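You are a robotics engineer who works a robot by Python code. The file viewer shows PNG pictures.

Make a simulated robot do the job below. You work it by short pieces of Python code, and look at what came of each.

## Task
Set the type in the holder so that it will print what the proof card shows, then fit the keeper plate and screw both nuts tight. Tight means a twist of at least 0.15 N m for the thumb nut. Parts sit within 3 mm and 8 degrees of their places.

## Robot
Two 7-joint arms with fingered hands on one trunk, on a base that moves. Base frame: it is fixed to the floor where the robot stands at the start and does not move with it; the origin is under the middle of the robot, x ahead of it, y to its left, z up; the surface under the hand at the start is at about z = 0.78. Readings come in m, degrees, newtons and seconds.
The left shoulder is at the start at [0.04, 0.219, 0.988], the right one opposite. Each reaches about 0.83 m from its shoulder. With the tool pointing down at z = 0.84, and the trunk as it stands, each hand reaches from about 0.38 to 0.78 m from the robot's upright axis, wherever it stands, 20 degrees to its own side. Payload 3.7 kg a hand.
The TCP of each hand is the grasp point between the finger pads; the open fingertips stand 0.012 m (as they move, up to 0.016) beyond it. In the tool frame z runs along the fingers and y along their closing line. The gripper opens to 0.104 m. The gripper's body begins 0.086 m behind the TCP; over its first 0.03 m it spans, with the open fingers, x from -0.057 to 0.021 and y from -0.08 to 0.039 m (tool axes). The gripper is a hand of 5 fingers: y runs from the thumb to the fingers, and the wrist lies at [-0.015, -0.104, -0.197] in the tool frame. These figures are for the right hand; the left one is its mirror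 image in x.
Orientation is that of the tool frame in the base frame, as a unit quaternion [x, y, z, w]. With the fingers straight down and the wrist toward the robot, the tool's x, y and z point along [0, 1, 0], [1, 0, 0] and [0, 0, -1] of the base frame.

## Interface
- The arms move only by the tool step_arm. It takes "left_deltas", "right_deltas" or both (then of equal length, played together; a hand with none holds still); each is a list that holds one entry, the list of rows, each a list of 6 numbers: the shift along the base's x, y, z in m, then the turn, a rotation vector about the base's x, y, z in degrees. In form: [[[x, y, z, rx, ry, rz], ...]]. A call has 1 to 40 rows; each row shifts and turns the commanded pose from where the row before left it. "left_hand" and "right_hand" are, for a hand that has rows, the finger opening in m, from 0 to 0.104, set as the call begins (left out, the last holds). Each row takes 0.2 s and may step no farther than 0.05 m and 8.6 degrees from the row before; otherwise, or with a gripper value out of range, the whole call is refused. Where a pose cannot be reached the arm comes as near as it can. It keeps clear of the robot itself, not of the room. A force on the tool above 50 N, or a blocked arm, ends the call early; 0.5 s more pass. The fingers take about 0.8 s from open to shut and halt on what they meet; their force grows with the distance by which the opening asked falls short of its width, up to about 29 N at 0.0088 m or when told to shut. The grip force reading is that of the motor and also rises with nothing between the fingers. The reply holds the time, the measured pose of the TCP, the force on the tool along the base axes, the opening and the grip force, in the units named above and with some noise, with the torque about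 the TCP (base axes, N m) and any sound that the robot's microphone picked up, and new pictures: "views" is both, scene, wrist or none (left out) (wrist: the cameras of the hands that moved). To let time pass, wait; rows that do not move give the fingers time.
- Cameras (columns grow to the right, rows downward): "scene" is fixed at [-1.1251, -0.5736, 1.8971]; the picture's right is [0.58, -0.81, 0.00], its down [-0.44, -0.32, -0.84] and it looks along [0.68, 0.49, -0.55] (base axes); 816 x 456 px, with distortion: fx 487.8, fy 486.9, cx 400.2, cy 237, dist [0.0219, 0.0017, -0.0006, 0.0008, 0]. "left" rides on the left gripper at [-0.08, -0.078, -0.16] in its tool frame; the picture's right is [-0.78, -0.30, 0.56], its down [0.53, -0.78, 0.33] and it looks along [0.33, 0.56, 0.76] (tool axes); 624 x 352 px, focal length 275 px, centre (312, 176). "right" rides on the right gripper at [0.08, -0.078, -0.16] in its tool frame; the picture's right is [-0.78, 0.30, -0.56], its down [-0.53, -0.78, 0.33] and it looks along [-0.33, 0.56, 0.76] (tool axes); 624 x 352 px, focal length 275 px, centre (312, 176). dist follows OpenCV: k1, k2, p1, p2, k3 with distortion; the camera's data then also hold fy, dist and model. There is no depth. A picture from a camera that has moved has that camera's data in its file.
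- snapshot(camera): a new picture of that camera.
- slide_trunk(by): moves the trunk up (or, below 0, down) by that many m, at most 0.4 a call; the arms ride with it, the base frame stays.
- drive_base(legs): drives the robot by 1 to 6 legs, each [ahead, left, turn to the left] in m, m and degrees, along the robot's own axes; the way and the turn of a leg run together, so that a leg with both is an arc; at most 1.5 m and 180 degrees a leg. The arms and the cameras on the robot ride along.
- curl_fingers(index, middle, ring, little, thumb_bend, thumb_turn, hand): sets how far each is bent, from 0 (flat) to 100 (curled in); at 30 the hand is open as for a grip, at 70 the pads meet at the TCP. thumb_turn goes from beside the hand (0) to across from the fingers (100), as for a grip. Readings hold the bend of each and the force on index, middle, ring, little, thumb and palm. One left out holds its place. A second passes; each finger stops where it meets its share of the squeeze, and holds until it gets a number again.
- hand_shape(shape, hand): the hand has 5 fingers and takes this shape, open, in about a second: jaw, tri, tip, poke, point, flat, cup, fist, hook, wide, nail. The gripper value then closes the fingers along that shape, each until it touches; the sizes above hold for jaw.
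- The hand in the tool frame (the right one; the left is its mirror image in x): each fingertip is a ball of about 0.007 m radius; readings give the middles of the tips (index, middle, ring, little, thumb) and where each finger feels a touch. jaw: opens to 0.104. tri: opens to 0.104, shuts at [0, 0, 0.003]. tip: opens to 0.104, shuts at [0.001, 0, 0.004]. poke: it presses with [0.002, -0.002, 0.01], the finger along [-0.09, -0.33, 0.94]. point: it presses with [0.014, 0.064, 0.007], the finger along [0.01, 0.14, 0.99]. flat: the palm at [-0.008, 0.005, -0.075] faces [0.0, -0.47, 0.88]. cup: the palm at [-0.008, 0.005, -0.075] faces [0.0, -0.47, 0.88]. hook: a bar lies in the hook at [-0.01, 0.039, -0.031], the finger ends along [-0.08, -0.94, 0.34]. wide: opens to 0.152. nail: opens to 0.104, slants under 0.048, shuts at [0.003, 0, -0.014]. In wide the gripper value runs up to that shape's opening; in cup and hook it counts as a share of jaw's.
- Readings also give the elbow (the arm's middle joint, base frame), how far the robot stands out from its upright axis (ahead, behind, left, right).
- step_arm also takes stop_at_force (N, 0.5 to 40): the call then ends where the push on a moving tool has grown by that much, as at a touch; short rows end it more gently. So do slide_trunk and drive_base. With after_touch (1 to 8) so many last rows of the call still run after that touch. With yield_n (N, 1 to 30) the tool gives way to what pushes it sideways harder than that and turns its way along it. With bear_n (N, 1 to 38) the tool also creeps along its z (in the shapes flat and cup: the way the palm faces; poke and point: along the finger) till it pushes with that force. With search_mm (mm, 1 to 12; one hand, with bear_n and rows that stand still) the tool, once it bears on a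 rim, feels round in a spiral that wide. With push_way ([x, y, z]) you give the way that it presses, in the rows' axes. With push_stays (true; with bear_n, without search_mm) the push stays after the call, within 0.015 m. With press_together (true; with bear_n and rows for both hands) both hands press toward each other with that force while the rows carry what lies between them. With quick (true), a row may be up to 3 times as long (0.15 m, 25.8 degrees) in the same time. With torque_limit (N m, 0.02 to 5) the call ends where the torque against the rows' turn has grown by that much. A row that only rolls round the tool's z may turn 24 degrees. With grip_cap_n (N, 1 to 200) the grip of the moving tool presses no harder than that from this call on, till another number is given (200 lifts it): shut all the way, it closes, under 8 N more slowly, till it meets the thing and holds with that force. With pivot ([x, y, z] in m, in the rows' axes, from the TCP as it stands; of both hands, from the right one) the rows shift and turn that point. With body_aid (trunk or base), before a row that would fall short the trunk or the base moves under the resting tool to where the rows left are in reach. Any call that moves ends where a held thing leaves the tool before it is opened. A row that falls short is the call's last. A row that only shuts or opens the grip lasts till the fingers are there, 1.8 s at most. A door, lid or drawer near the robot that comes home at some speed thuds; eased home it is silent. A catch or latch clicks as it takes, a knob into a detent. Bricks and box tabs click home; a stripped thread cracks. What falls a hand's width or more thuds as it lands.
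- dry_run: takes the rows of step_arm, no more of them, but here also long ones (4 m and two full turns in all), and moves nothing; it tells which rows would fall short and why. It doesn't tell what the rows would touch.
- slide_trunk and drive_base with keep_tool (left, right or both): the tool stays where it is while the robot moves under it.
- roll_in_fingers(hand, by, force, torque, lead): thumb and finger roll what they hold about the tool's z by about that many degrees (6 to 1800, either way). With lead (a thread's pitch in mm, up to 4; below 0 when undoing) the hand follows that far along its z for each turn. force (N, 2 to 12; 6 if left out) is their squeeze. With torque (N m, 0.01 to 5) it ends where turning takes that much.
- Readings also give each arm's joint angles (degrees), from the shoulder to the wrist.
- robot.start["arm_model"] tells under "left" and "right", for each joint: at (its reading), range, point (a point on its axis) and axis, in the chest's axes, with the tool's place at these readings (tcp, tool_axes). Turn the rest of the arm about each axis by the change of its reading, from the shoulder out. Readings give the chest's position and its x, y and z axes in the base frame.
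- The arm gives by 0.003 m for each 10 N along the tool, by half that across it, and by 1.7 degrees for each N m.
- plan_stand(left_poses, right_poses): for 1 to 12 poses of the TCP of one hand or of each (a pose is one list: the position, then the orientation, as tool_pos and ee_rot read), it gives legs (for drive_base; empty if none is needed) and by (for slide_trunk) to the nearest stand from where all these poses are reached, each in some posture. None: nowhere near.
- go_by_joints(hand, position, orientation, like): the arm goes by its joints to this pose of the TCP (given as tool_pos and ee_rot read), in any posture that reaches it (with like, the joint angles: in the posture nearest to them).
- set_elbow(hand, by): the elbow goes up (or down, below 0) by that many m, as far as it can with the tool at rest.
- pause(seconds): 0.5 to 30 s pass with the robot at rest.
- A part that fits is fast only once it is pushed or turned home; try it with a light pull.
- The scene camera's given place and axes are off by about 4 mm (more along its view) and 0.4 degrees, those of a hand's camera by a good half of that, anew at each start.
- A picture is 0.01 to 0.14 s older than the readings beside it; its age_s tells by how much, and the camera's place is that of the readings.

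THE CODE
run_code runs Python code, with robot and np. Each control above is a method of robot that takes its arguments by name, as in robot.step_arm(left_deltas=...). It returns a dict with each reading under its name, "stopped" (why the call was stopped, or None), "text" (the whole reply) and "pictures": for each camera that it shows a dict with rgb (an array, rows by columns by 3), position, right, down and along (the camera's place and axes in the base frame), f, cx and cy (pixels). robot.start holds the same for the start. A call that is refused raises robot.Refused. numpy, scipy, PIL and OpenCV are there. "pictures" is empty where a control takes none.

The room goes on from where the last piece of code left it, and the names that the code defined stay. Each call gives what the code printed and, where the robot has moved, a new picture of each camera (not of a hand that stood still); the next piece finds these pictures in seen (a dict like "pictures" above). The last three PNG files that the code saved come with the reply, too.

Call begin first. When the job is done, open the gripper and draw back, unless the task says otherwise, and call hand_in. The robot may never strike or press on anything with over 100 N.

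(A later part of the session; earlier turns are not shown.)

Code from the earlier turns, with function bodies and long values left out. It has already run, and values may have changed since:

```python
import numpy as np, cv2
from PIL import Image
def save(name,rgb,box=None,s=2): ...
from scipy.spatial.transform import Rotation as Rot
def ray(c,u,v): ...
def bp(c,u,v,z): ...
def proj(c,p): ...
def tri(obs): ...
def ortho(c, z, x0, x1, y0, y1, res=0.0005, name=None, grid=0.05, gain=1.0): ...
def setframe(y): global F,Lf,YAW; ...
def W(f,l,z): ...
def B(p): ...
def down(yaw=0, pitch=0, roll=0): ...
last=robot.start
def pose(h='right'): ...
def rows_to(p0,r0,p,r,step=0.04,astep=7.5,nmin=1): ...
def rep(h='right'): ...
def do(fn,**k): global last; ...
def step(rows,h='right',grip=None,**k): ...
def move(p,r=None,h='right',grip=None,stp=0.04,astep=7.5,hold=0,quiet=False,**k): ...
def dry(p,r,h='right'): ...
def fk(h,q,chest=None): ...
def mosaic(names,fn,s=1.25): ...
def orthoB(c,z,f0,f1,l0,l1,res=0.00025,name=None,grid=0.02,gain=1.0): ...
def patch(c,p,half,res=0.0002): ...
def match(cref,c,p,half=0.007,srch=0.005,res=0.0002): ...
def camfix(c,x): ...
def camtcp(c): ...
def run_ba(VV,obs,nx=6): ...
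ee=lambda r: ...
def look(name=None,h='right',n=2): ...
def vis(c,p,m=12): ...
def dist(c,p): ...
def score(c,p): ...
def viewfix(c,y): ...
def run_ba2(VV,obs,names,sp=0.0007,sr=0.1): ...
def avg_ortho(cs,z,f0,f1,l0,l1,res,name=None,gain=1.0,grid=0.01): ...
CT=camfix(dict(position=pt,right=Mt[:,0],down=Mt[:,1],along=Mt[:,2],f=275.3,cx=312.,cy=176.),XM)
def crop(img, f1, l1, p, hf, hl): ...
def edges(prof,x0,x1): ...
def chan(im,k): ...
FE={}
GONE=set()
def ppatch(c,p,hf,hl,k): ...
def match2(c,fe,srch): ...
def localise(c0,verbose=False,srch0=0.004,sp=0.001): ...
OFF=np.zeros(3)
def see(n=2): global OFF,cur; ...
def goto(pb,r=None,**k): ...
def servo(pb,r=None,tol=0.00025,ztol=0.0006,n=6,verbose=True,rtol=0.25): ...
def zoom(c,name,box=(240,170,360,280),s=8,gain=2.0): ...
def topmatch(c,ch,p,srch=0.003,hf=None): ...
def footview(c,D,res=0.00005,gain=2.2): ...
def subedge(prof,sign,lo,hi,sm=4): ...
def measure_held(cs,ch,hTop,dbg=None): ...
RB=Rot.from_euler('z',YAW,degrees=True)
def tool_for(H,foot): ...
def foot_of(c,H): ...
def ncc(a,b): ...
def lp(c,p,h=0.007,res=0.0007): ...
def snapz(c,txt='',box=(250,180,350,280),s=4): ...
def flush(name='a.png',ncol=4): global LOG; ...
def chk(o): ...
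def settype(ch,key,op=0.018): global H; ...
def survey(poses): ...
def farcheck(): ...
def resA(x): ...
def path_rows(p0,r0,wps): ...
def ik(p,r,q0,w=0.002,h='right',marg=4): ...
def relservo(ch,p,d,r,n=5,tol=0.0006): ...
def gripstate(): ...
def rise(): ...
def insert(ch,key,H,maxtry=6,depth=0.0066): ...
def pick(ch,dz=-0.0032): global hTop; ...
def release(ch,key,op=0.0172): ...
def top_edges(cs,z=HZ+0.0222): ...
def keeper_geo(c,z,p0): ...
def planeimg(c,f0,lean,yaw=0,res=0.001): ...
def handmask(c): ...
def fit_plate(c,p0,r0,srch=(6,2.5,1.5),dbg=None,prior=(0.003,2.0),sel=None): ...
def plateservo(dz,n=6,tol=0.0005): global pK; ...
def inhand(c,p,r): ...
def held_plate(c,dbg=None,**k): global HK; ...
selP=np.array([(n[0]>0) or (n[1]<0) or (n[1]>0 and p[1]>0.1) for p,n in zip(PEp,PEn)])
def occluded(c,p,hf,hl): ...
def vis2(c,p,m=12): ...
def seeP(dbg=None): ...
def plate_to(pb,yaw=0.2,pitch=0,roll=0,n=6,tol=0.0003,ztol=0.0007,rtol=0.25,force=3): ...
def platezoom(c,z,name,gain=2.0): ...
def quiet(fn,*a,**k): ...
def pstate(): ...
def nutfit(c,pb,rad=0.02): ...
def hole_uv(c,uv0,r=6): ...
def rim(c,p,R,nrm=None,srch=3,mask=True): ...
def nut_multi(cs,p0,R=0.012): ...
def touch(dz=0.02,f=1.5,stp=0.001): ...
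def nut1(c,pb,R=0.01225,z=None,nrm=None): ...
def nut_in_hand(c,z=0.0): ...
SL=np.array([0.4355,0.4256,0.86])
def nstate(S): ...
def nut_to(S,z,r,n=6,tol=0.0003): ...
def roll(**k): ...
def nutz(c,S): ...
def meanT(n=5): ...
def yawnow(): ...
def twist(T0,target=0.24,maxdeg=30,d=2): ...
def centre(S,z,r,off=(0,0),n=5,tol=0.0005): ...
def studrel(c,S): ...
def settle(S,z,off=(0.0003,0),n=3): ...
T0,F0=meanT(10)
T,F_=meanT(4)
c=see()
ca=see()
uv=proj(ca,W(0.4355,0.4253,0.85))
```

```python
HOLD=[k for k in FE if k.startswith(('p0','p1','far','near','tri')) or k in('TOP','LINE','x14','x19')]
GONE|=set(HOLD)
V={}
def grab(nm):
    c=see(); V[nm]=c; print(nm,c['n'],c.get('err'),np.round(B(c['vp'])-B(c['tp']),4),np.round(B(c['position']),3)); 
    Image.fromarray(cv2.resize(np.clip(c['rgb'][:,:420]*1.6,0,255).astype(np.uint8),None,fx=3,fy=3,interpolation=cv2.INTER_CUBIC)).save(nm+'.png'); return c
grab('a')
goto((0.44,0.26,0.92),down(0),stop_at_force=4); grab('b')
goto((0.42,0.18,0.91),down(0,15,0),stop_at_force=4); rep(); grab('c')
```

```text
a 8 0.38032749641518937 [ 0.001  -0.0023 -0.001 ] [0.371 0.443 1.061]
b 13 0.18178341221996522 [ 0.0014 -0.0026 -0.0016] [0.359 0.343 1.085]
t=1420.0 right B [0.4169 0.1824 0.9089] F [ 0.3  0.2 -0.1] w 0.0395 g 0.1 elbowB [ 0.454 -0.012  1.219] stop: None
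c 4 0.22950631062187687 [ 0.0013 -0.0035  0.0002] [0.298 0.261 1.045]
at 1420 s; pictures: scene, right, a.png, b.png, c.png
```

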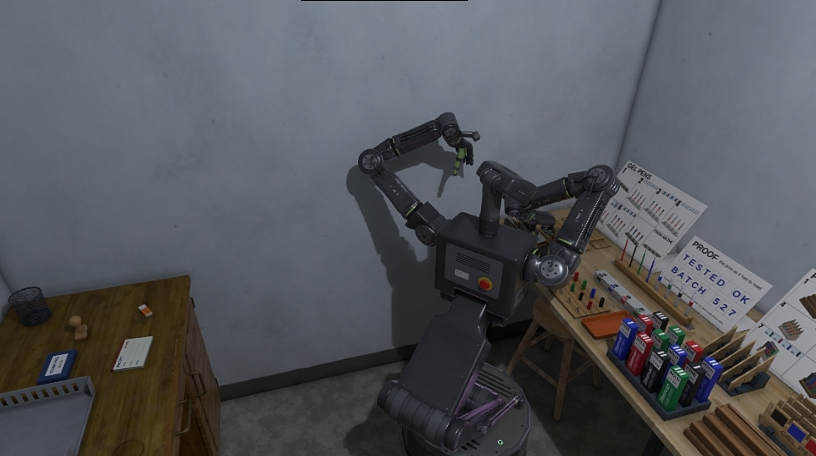

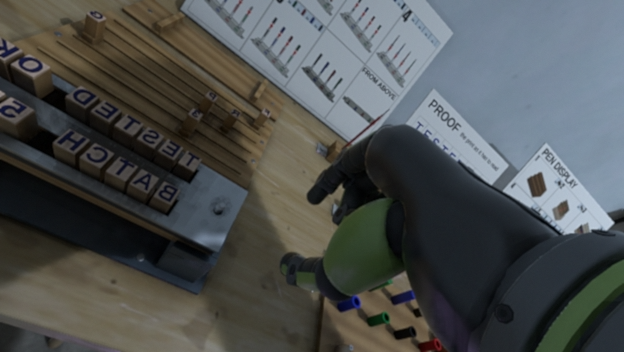

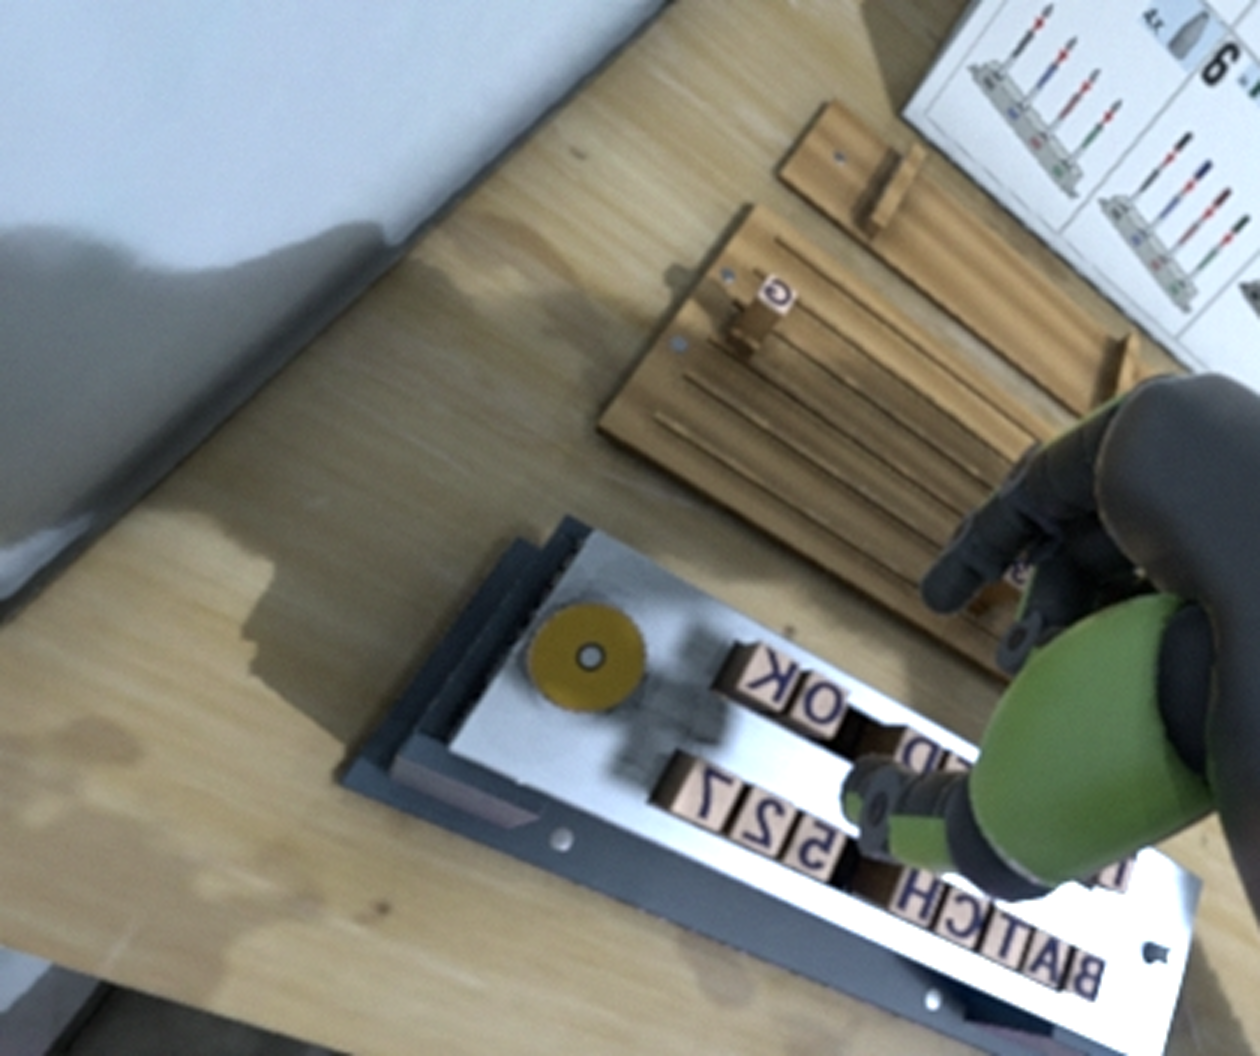

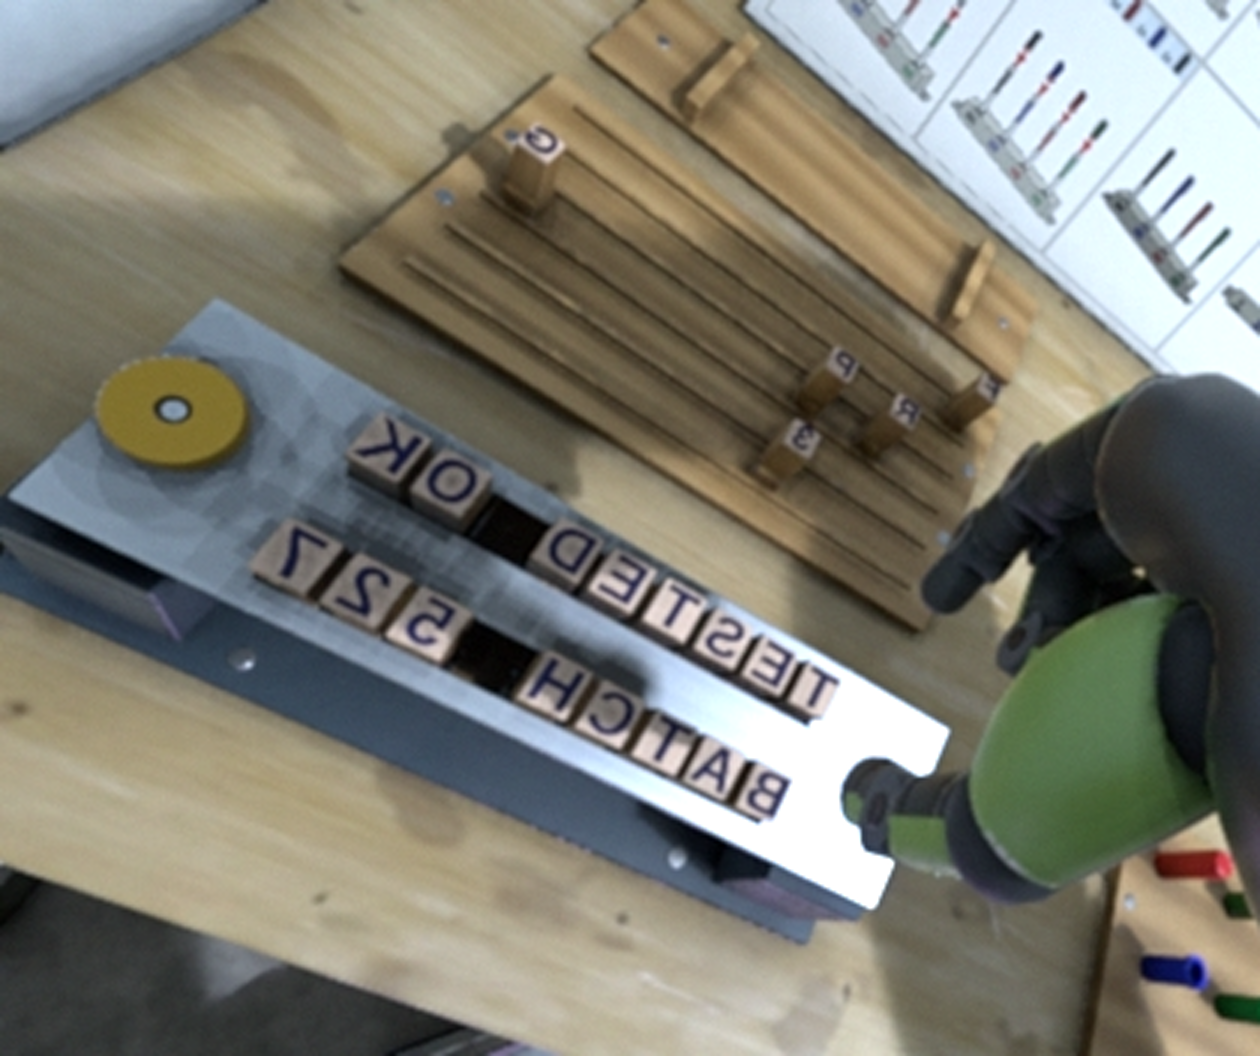

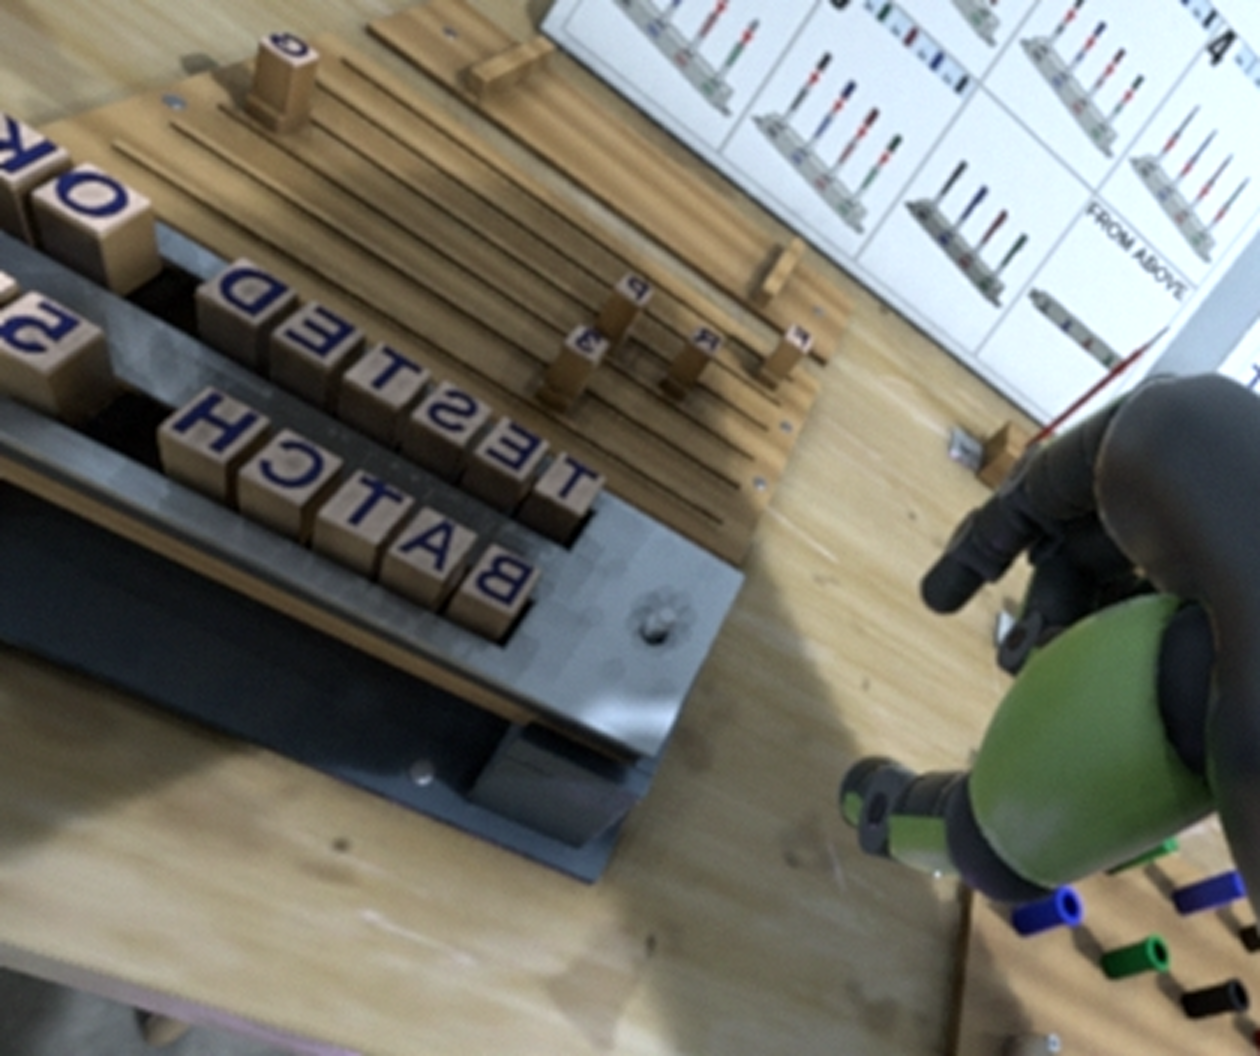

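```python
def T3(**k):
    p,er=tri([(V[n],(u-1)/3,(v-1)/3) for n,(u,v) in k.items()]); return np.round(B(p),4),er
print('FL',T3(a=(595,528),b=(219,298)))
print('NL',T3(a=(451,748),b=(8,497)))
print('FR',T3(b=(950,731),c=(743,575)))
print('NR',T3(b=(874,910),c=(651,757)))
print('SL',T3(a=(592,656),b=(174,410)))
print('SR',T3(a=(1158,952),c=(657,622)))
print('post R near-left top',T3(b=(727,842),c=(520,726)))
print('post R near-left bottom',T3(b=(720,879),c=(470,794)))
print('post L near-right bottom',T3(a=(520,826),b=(178,638)))
zoom(V['c'],'z1.png',(130,200,250,305),10,2.5)
zoom(V['b'],'z2.png',(0,90,110,230),9,2.0)
```

```text
FL (array([0.4601, 0.4393, 0.8582]), [array([ 0.1, -0.1]), array([-0.1,  0.1])])
NL (array([0.4025, 0.4387, 0.8492]), [array([-0.3,  0.4]), array([ 0.4, -0.3])])
FR (array([0.4579, 0.2158, 0.8621]), [array([-0.5,  0.1]), array([ 0.6, -0.2])])
NR (array([0.4016, 0.2159, 0.851 ]), [array([-0.6,  0.2]), array([ 0.8, -0.3])])
SL (array([0.4292, 0.4249, 0.8661]), [array([-0.1,  0.2]), array([ 0.2, -0.2])])
SR (array([0.431 , 0.2313, 0.8592]), [array([-0.1,  0.1]), array([ 0.2, -0.1])])
post R near-left top (array([0.4128, 0.2468, 0.8055]), [array([ 4.6, -1.4]), array([-6. ,  1.7])])
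post R near-left bottom (array([0.4002, 0.2439, 0.7922]), [array([-0.9,  0.4]), array([ 1.2, -0.5])])
post L near-right bottom (array([0.3998, 0.4111, 0.7931]), [array([-0.5,  0.7]), array([ 0.7, -0.6])])
at 1420 s; pictures: z1.png, z2.png
```

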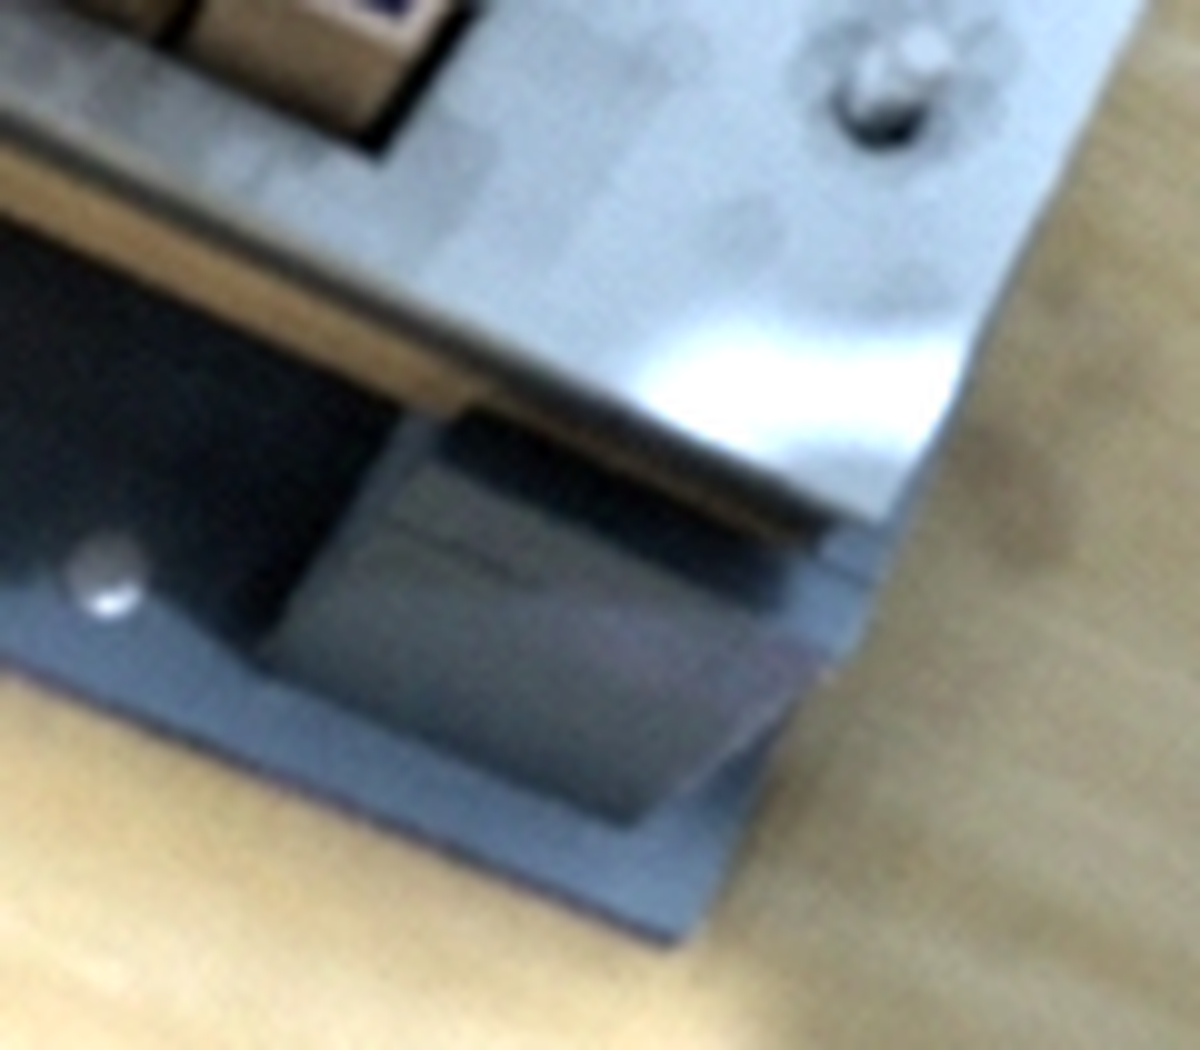

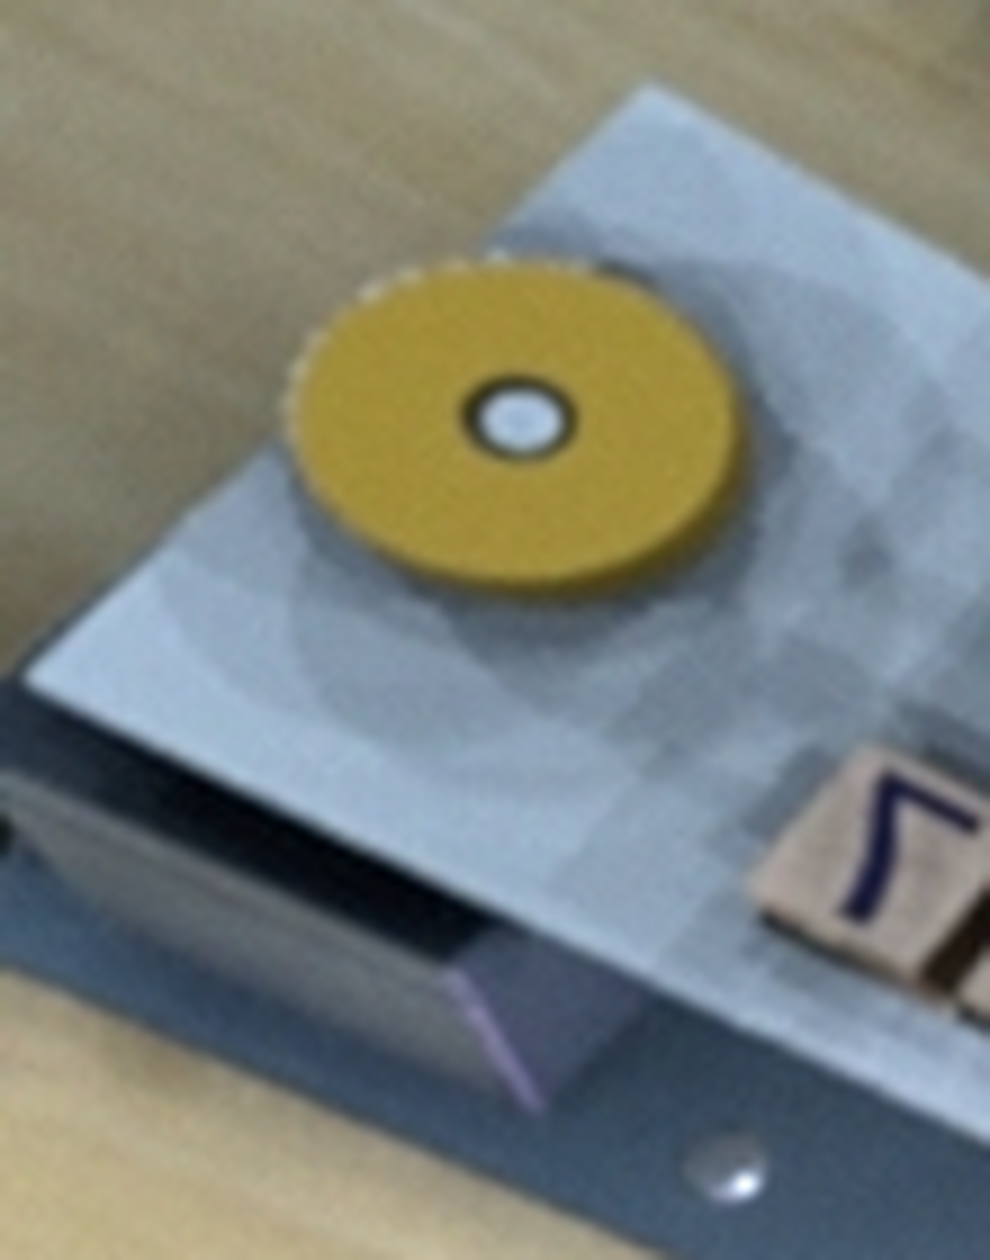

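```python
goto((0.44,0.22,0.92),down(0),stop_at_force=4)
do(robot.hand_shape,shape='poke',hand='right'); print(last['right_fingertips'])
PK=np.array([0.002,-0.002,0.01])
goto((0.452,0.240,0.885),down(0),stop_at_force=3); rep()
for i in range(3):
    c=see(); tip=B(c['vp']+c['vr'].apply(last['right_fingertips'][0])); print(np.round(tip,4),c['n'])
    e=np.array([0.449,0.243,0.876])-tip
    if np.abs(e).max()<0.001: break
    step([W(*e).tolist()+[0,0,0]],stop_at_force=2)
zoom(c,'z1.png',(200,150,380,290),6,1.5)
```

```text
[[0.0013, 0.0044, 0.0052], [-0.0088, -0.0027, -0.0449], [-0.0256, -0.0073, -0.0519], [-0.0384, -0.0086, -0.0557], [0.0115, 0.0001, -0.0382]]
t=1427.2 right B [0.4507 0.2446 0.8865] F [0.8 0.1 0.7] w 0.0 g 0.0 elbowB [ 0.496 -0.012  1.171] stop: None
[0.4521 0.2434 0.8835] 11
[0.45   0.243  0.8754] 9
at 1429 s; pictures: scene, right, z1.png
```

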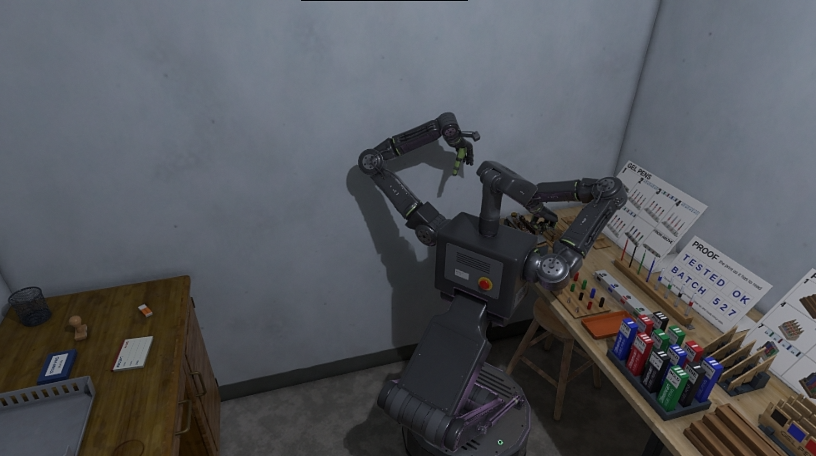

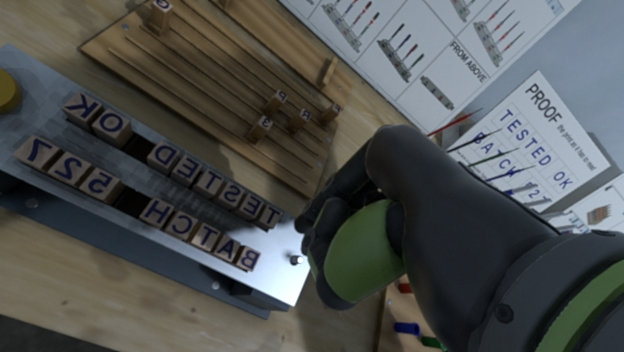

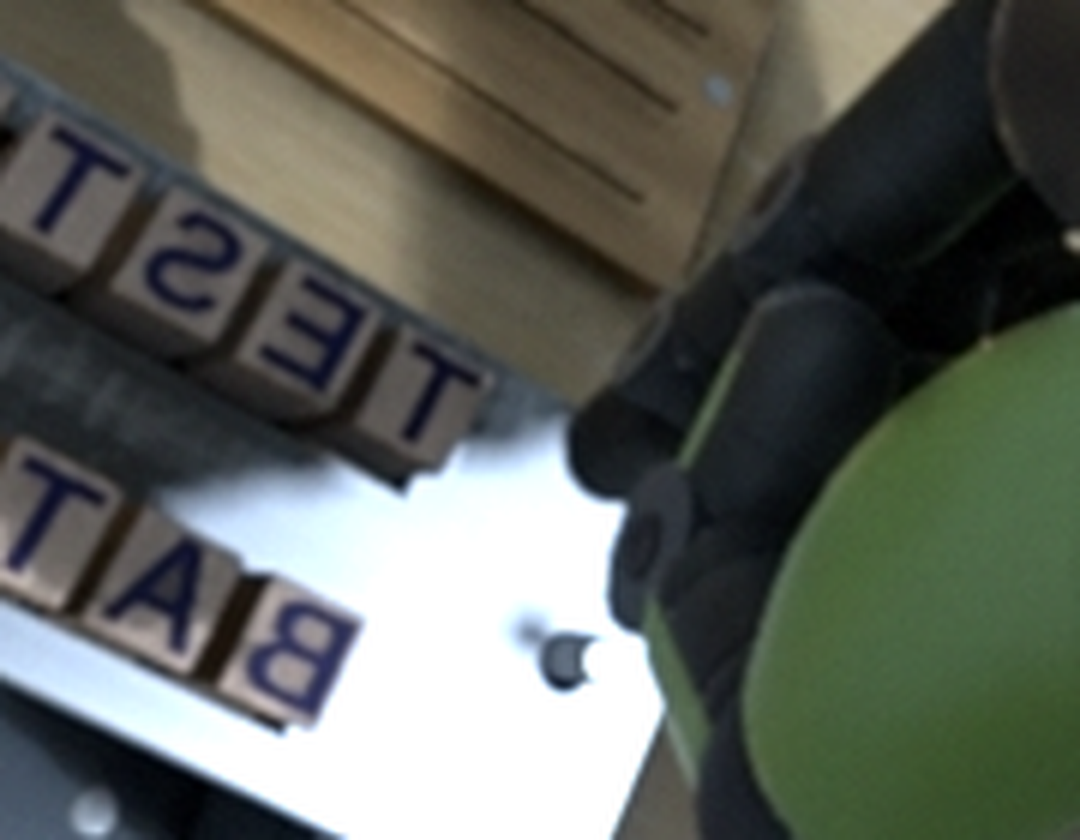

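```python
def tipz():
    p,r=pose(); return B(p+OFF+r.apply(last['right_fingertips'][0]))
step([[0,0,-0.001,0,0,0]]*14,stop_at_force=1.5); step([[0]*6]*2); print(last['stopped'],np.round(tipz(),4),np.round(B(last['right_mean force']),1))
for i in range(16):
    step([[0,0,-0.001,0,0,0],[0]*6,[0]*6]); Fm=B(last['right_mean force'])
    print(i,np.round(tipz(),4),np.round(Fm,1),last['right_finger forces'][0],last.get('heard'))
    if np.linalg.norm(Fm)>12 or last['stopped']: break
c=see(); zoom(c,'z1.png',(0,30,380,330),3,1.5)
```

```text
None [0.4491 0.2427 0.8656] [-0.2 -0.2 -0. ]
0 [0.4472 0.2431 0.8657] [0.1 0.1 1.6] 1.6 None
1 [0.4477 0.242  0.8665] [-0.   0.9  3.6] 4.8 None
2 [0.4479 0.242  0.8662] [-1.2  0.4  5.2] 5.8 None
3 [0.4477 0.2418 0.8661] [-1.4  0.6  5.7] 6.1 None
4 [0.4479 0.2417 0.866 ] [-2.5  1.   7.4] 7.8 None
5 [0.4487 0.2423 0.8662] [-3.2  1.7  9.9] 10.4 None
6 [0.4492 0.2429 0.866 ] [-4.1 -0.5 13.2] 14.1 None
at 1439 s; pictures: scene, right, z1.png
```

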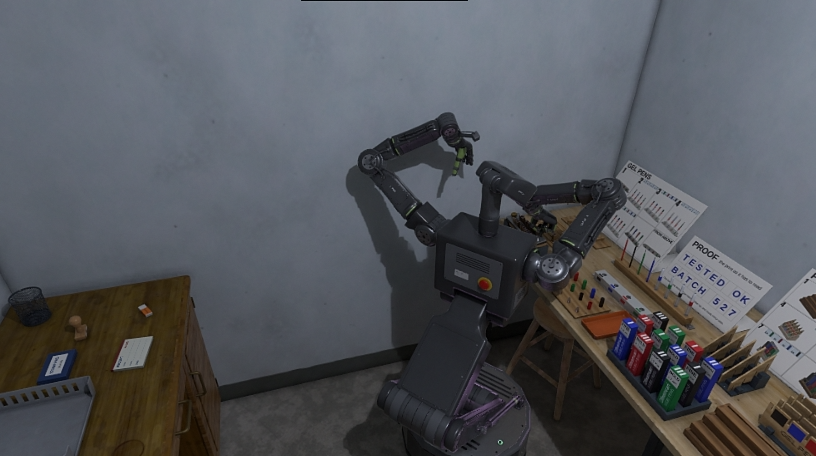

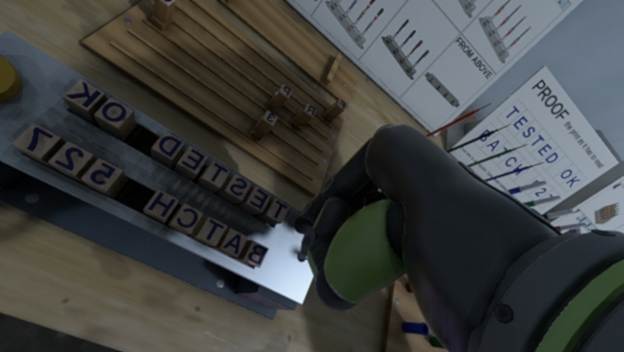

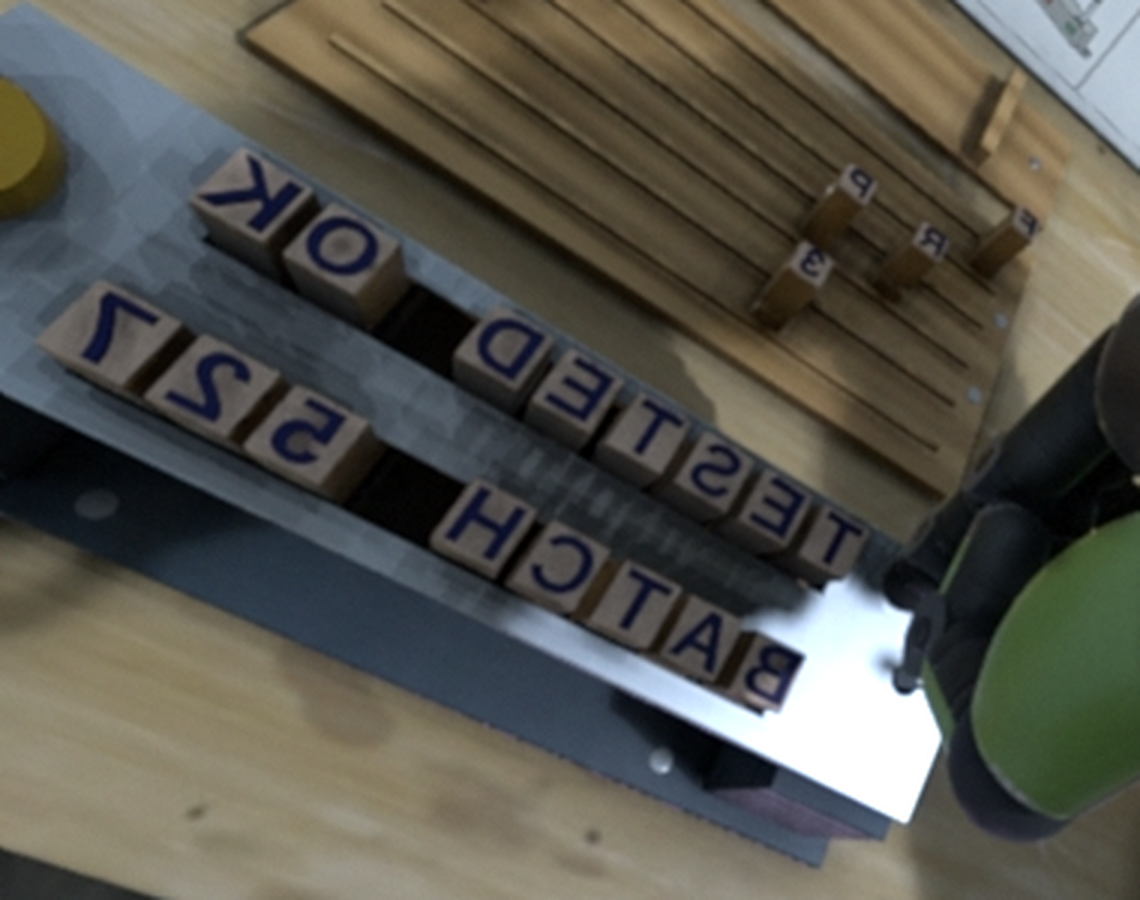

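```python
step([[0,0,0.002,0,0,0]]*4+[[0,0,0.012,0,0,0]]*4); rep()
cc=V['c']
def onf(c,u,v,f):
    d=B(ray(c,u,v)); o=B(c['position']); return np.round(o+d*(f-o[0])/d[0],4)
for nm,(x,y) in dict(top=(435,465),bot=(255,660),line=(385,522),topR=(840,660),botR=(630,828),woodbot=(400,405),woodtop=(400,360)).items():
    print(nm,onf(cc,130+x/10-.5,200+y/10-.5,0.4005))
for pb,r in [((0.52,0.24,0.91),down(-80)),((0.52,0.22,0.91),down(-100)),((0.53,0.22,0.90),down(-70,0,-15)),((0.53,0.22,0.90),down(-60,-20,0))]:
    print(pb); dry(W(*pb),r); print(np.round(B(W(*pb)+r.apply(CT['position'])),3),np.round(B(W(*pb)+r.apply([-0.015,-0.104,-0.197])),3))
```

```text
t=1440.6 right B [0.4491 0.2428 0.9179] F [-0.3  0.3 -0.5] w 0.0 g 0.0 elbowB [ 0.489 -0.022  1.179] stop: None
top [0.4005 0.2437 0.8315]
bot [0.4005 0.2445 0.7862]
line [0.4005 0.2438 0.8195]
topR [0.4005 0.2096 0.8309]
botR [0.4005 0.2098 0.7855]
woodbot [0.4005 0.2485 0.8375]
woodtop [0.4005 0.2504 0.8435]
(0.52, 0.24, 0.91)
every row is in reach
right fingertips at the last pose, as now bent (base frame): [[0.558, -0.133, 0.908], [0.55, -0.124, 0.958], [0.537, -0.114, 0.966], [0.528, -0.107, 0.972], [0.563, -0.132, 0.952]]
[0.586 0.334 1.072] [0.487 0.34  1.107]
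(0.52, 0.22, 0.91)
every row is in reach
right fingertips at the last pose, as now bent (base frame): [[0.546, -0.149, 0.907], [0.541, -0.138, 0.957], [0.533, -0.124, 0.965], [0.526, -0.114, 0.971], [0.55, -0.15, 0.951]]
[0.614 0.286 1.072] [0.523 0.325 1.107]
(0.53, 0.22, 0.9)
every row is in reach
right fingertips at the last pose, as now bent (base frame): [[0.552, -0.154, 0.897], [0.555, -0.151, 0.948], [0.544, -0.144, 0.96], [0.535, -0.139, 0.969], [0.567, -0.156, 0.939]]
[0.616 0.337 1.036] [0.529 0.33  1.094]
(0.53, 0.22, 0.9)
every row is in reach
right fingertips at the last pose, as now bent (base frame): [[0.554, -0.153, 0.898], [0.541, -0.165, 0.946], [0.525, -0.163, 0.955], [0.513, -0.161, 0.961], [0.556, -0.166, 0.94]]
[0.59  0.279 1.08 ] [0.502 0.239 1.121]
at 1441 s; pictures: scene, right
```

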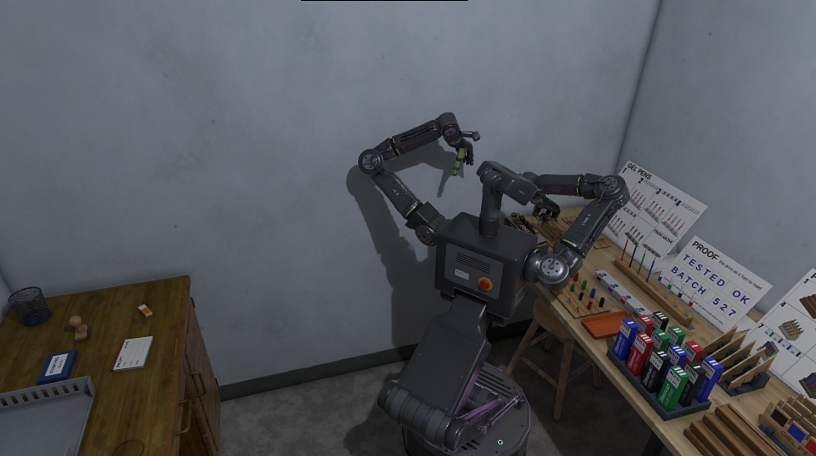

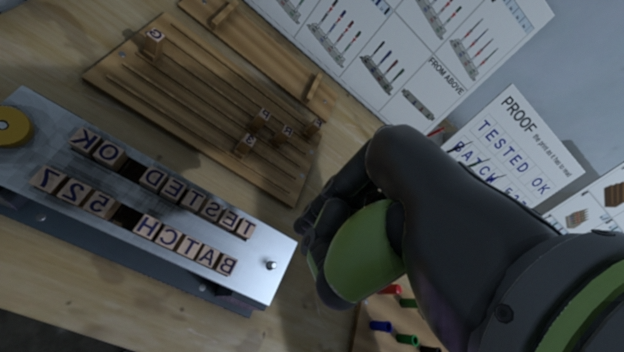

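```python
goto((0.52,0.22,0.92),down(-100),stop_at_force=5); rep(); print(last['right_joint angles'])
c=see(); V['d']=c; print(c['n'],np.round(B(c['position']),3))
for nm,l in (('z1.png',0.23),('z2.png',0.42)):
    uv=proj(c,W(0.465,l,0.835)); print(uv)
    zoom(c,nm,(max(0,int(uv[0])-50),max(0,int(uv[1])-50),int(uv[0])+50,min(352,int(uv[1])+50)),10,2.2)
```

```text
t=1444.0 right B [0.5173 0.2215 0.9212] F [-0.3  0.5  0.2] w 0.0 g 0.2 elbowB [0.467 0.045 1.164] stop: None
[125.9, 2.3, -130.5, 64.6, -39.3, 115.6, 1.6]
2 [0.613 0.288 1.082]
[302.27673528 269.10434889]
[254.04635473 560.92221338]
Traceback (most recent call last):
  File "code127", line 5, in <module>
    zoom(c,nm,(max(0,int(uv[0])-50),max(0,int(uv[1])-50),int(uv[0])+50,min(352,int(uv[1])+50)),10,2.2)
    ~~~~^^^^^^^^^^^^^^^^^^^^^^^^^^^^^^^^^^^^^^^^^^^^^^^^^^^^^^^^^^^^^^^^^^^^^^^^^^^^^^^^^^^^^^^^^^^^^^
  File "code25", line 29, in zoom
    save(name,np.clip(c['rgb']*gain,0,255).astype(np.uint8),box,s)
    ~~~~^^^^^^^^^^^^^^^^^^^^^^^^^^^^^^^^^^^^^^^^^^^^^^^^^^^^^^^^^^
  File "code1", line 9, in save
    if box: im=im.crop(box)
               ~~~~~~~^^^^^
ValueError: Coordinate 'lower' is less than 'upper'
at 1445 s; pictures: scene, right, z1.png
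```

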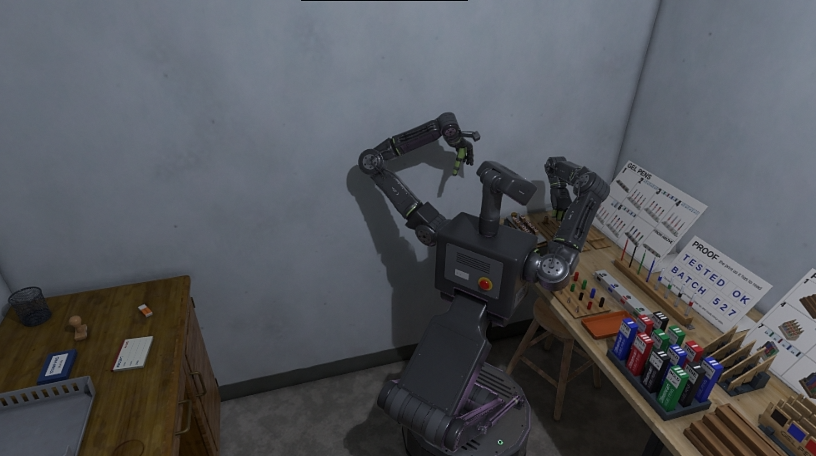

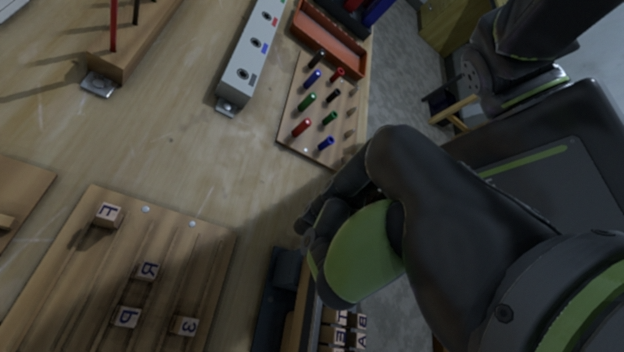

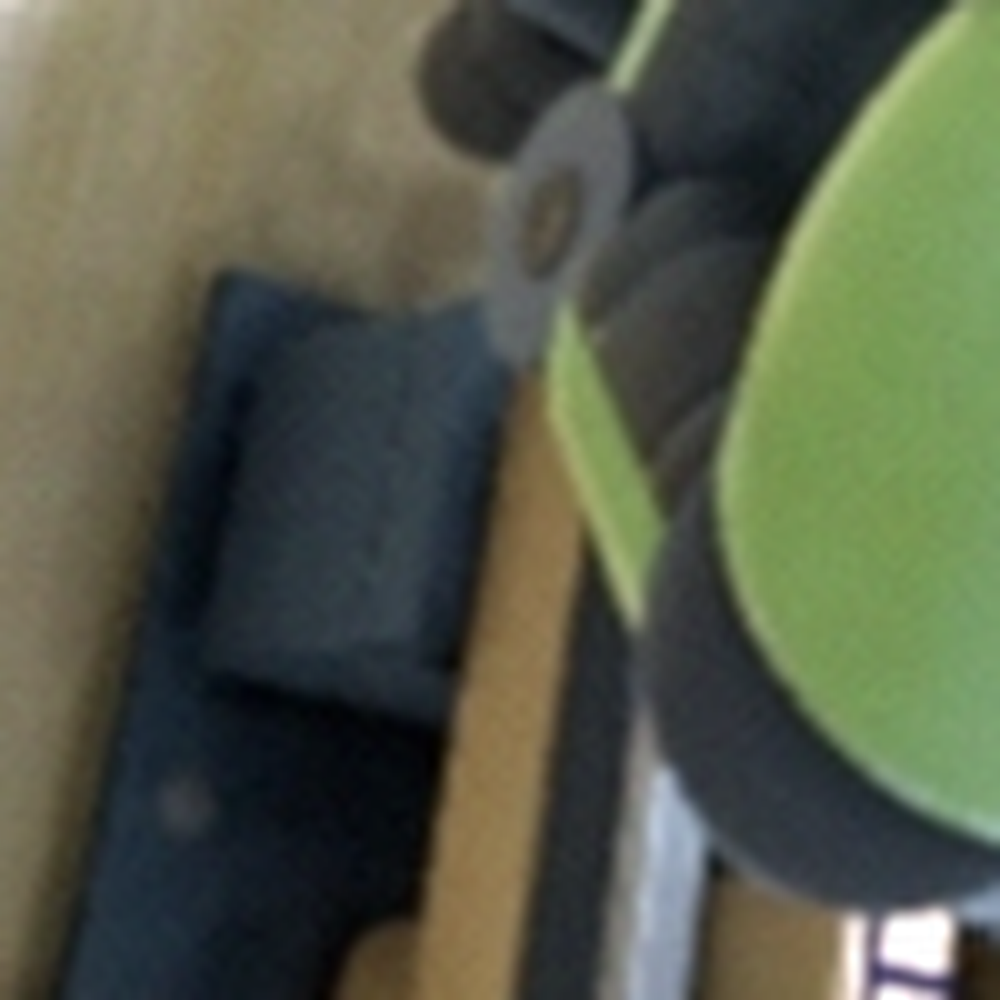

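```python
goto((0.44,0.30,0.925),down(0),stop_at_force=5); rep()
do(robot.hand_shape,shape='tri',hand='right'); step([[0]*6]*3,grip=0.078)
c=see(); print(c['n'],c.get('err'))
def hfit(c,pb,pitch,dbg=None,srch=(5,2.5,1.5)):
    pp,rr=fit_plate(c,W(*pb),RB*Rot.from_euler('ZYX',[0,pitch,0],degrees=True),sel=selP,prior=(0.004,4.0),srch=srch,dbg=dbg)
    return B(pp),(RB.inv()*rr).as_euler('ZYX',degrees=True)
HP,HE=hfit(c,(0.4305,0.3275,0.855),-10,dbg='dbg.png')
print(last['right_fingertips'])
```

```text
t=1449.5 right B [0.4384 0.3026 0.9259] F [-0.2  0.5 -0.9] w 0.0 g 0.1 elbowB [0.444 0.025 1.201] stop: None
11 0.23479672461164597
  plate [0.4306 0.3276 0.8547] yaw/pitch/roll [ -0.11 -12.18  -1.12] n 125 rms 0.19
[[0.0079, 0.0459, 0.0036], [-0.0087, 0.0459, 0.0038], [-0.0252, -0.0066, -0.0553], [-0.0361, -0.0076, -0.062], [-0.0005, -0.0462, 0.0032]]
at 1452 s; pictures: scene, right, dbg.png
```

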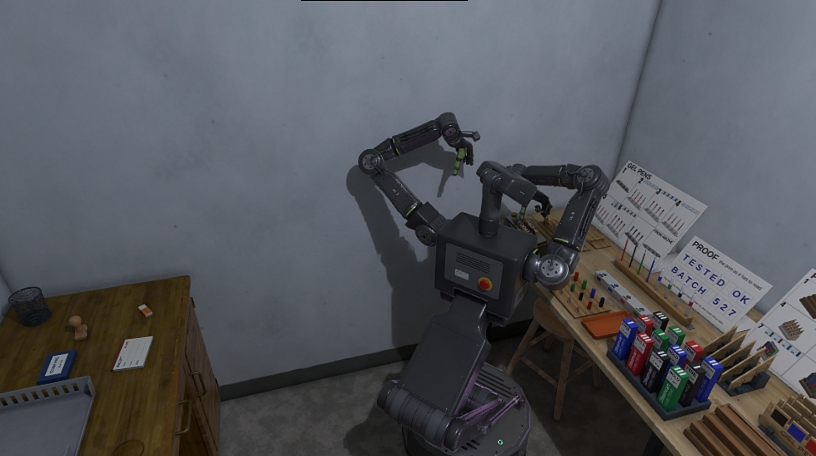

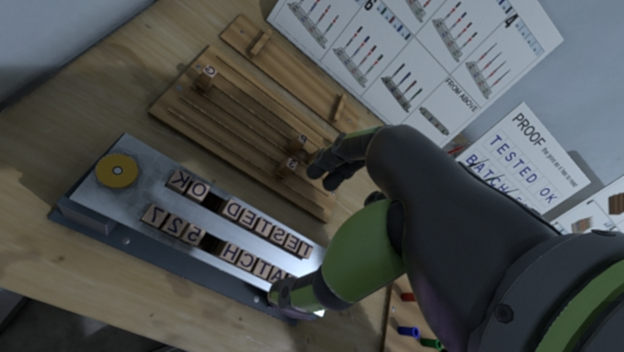

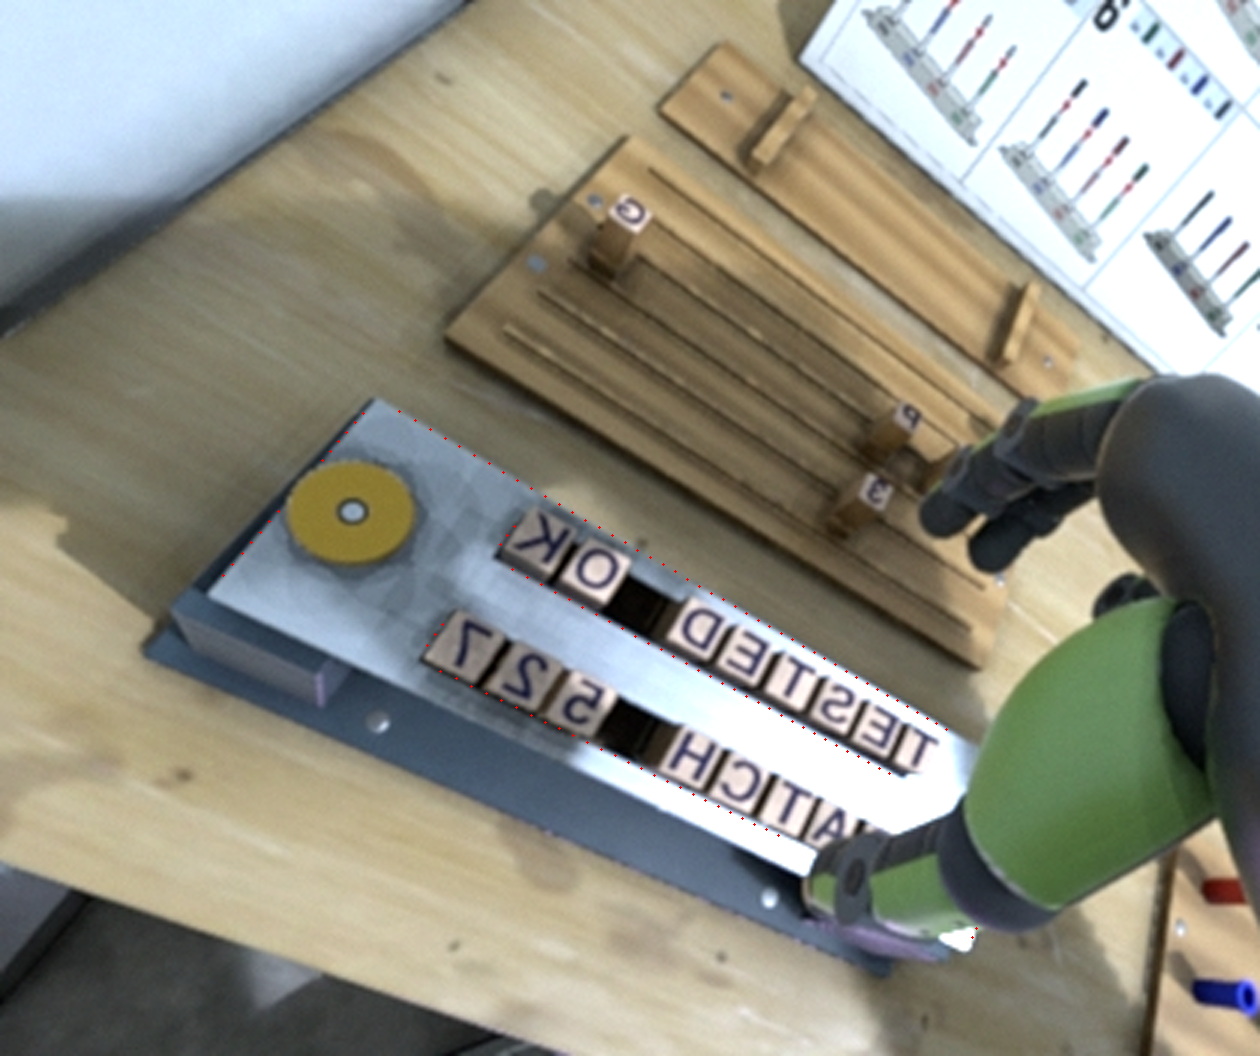

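```python
RP=down(0,11,0); ax=B(RP.apply([0,0,1])); print(ax)
G0=np.array([0.4306,0.329,0.8547])+ax*0.013; print(G0)
dry(W(*G0),RP)
goto(G0-ax*0.06,RP,stop_at_force=4); rep()
c=servo(G0-ax*0.03,RP,tol=0.0008,ztol=0.001,n=3)
step([W(*(ax*0.005)).tolist()+[0,0,0]]*4,stop_at_force=2); rep()
c=servo(G0,RP,tol=0.0008,ztol=0.001,n=3); rep(); print(last['right_finger forces'])
```

```text
[ 1.90808995e-01  2.36006240e-17 -9.81627183e-01]
[0.43308052 0.329      0.84193885]
every row is in reach
right fingertips at the last pose, as now bent (base frame): [[0.586, -0.031, 0.846], [0.575, -0.045, 0.846], [0.516, -0.018, 0.894], [0.507, -0.025, 0.901], [0.51, 0.018, 0.83]]
t=1454.2 right B [0.4207 0.3322 0.9021] F [-0.9 -0.1  0. ] w 0.0762 g 0.1 elbowB [0.418 0.076 1.179] stop: None
  servo 0 n 10 px 0.22 e [  4.74  -1.53 -30.65] r [ 0.04 -0.07 -0.28]
  servo 1 n 9 px 0.2 e [-1.65 -0.26  0.26] r [0.05 0.   0.2 ]
  servo 2 n 11 px 0.26 e [1.03 0.4  0.55] r [0.06 0.   0.21]
t=1458.2 right B [0.4286 0.33   0.8515] F [-0.  -0.1 -0.7] w 0.0762 g 0.1 elbowB [0.462 0.09  1.111] stop: None
  servo 0 n 8 px 0.19 e [ 2.78  0.98 -9.17] r [ 0.16 -0.03  0.18]
  servo 1 n 8 px 0.14 e [ 0.47  1.02 -3.48] r [0.49 0.25 0.29]
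  servo 2 n 9 px 0.17 e [ 0.04  0.12 -3.29] r [0.19 0.54 0.12]
t=1461.2 right B [0.4319 0.3307 0.8461] F [-3.1 -0.6 12.8] w 0.0762 g 0.1 elbowB [0.466 0.092 1.094] stop: None
[0.0, 0.1, 12.5, 0.0, 0.0, 0.1]
at 1461 s; pictures: scene, right
```

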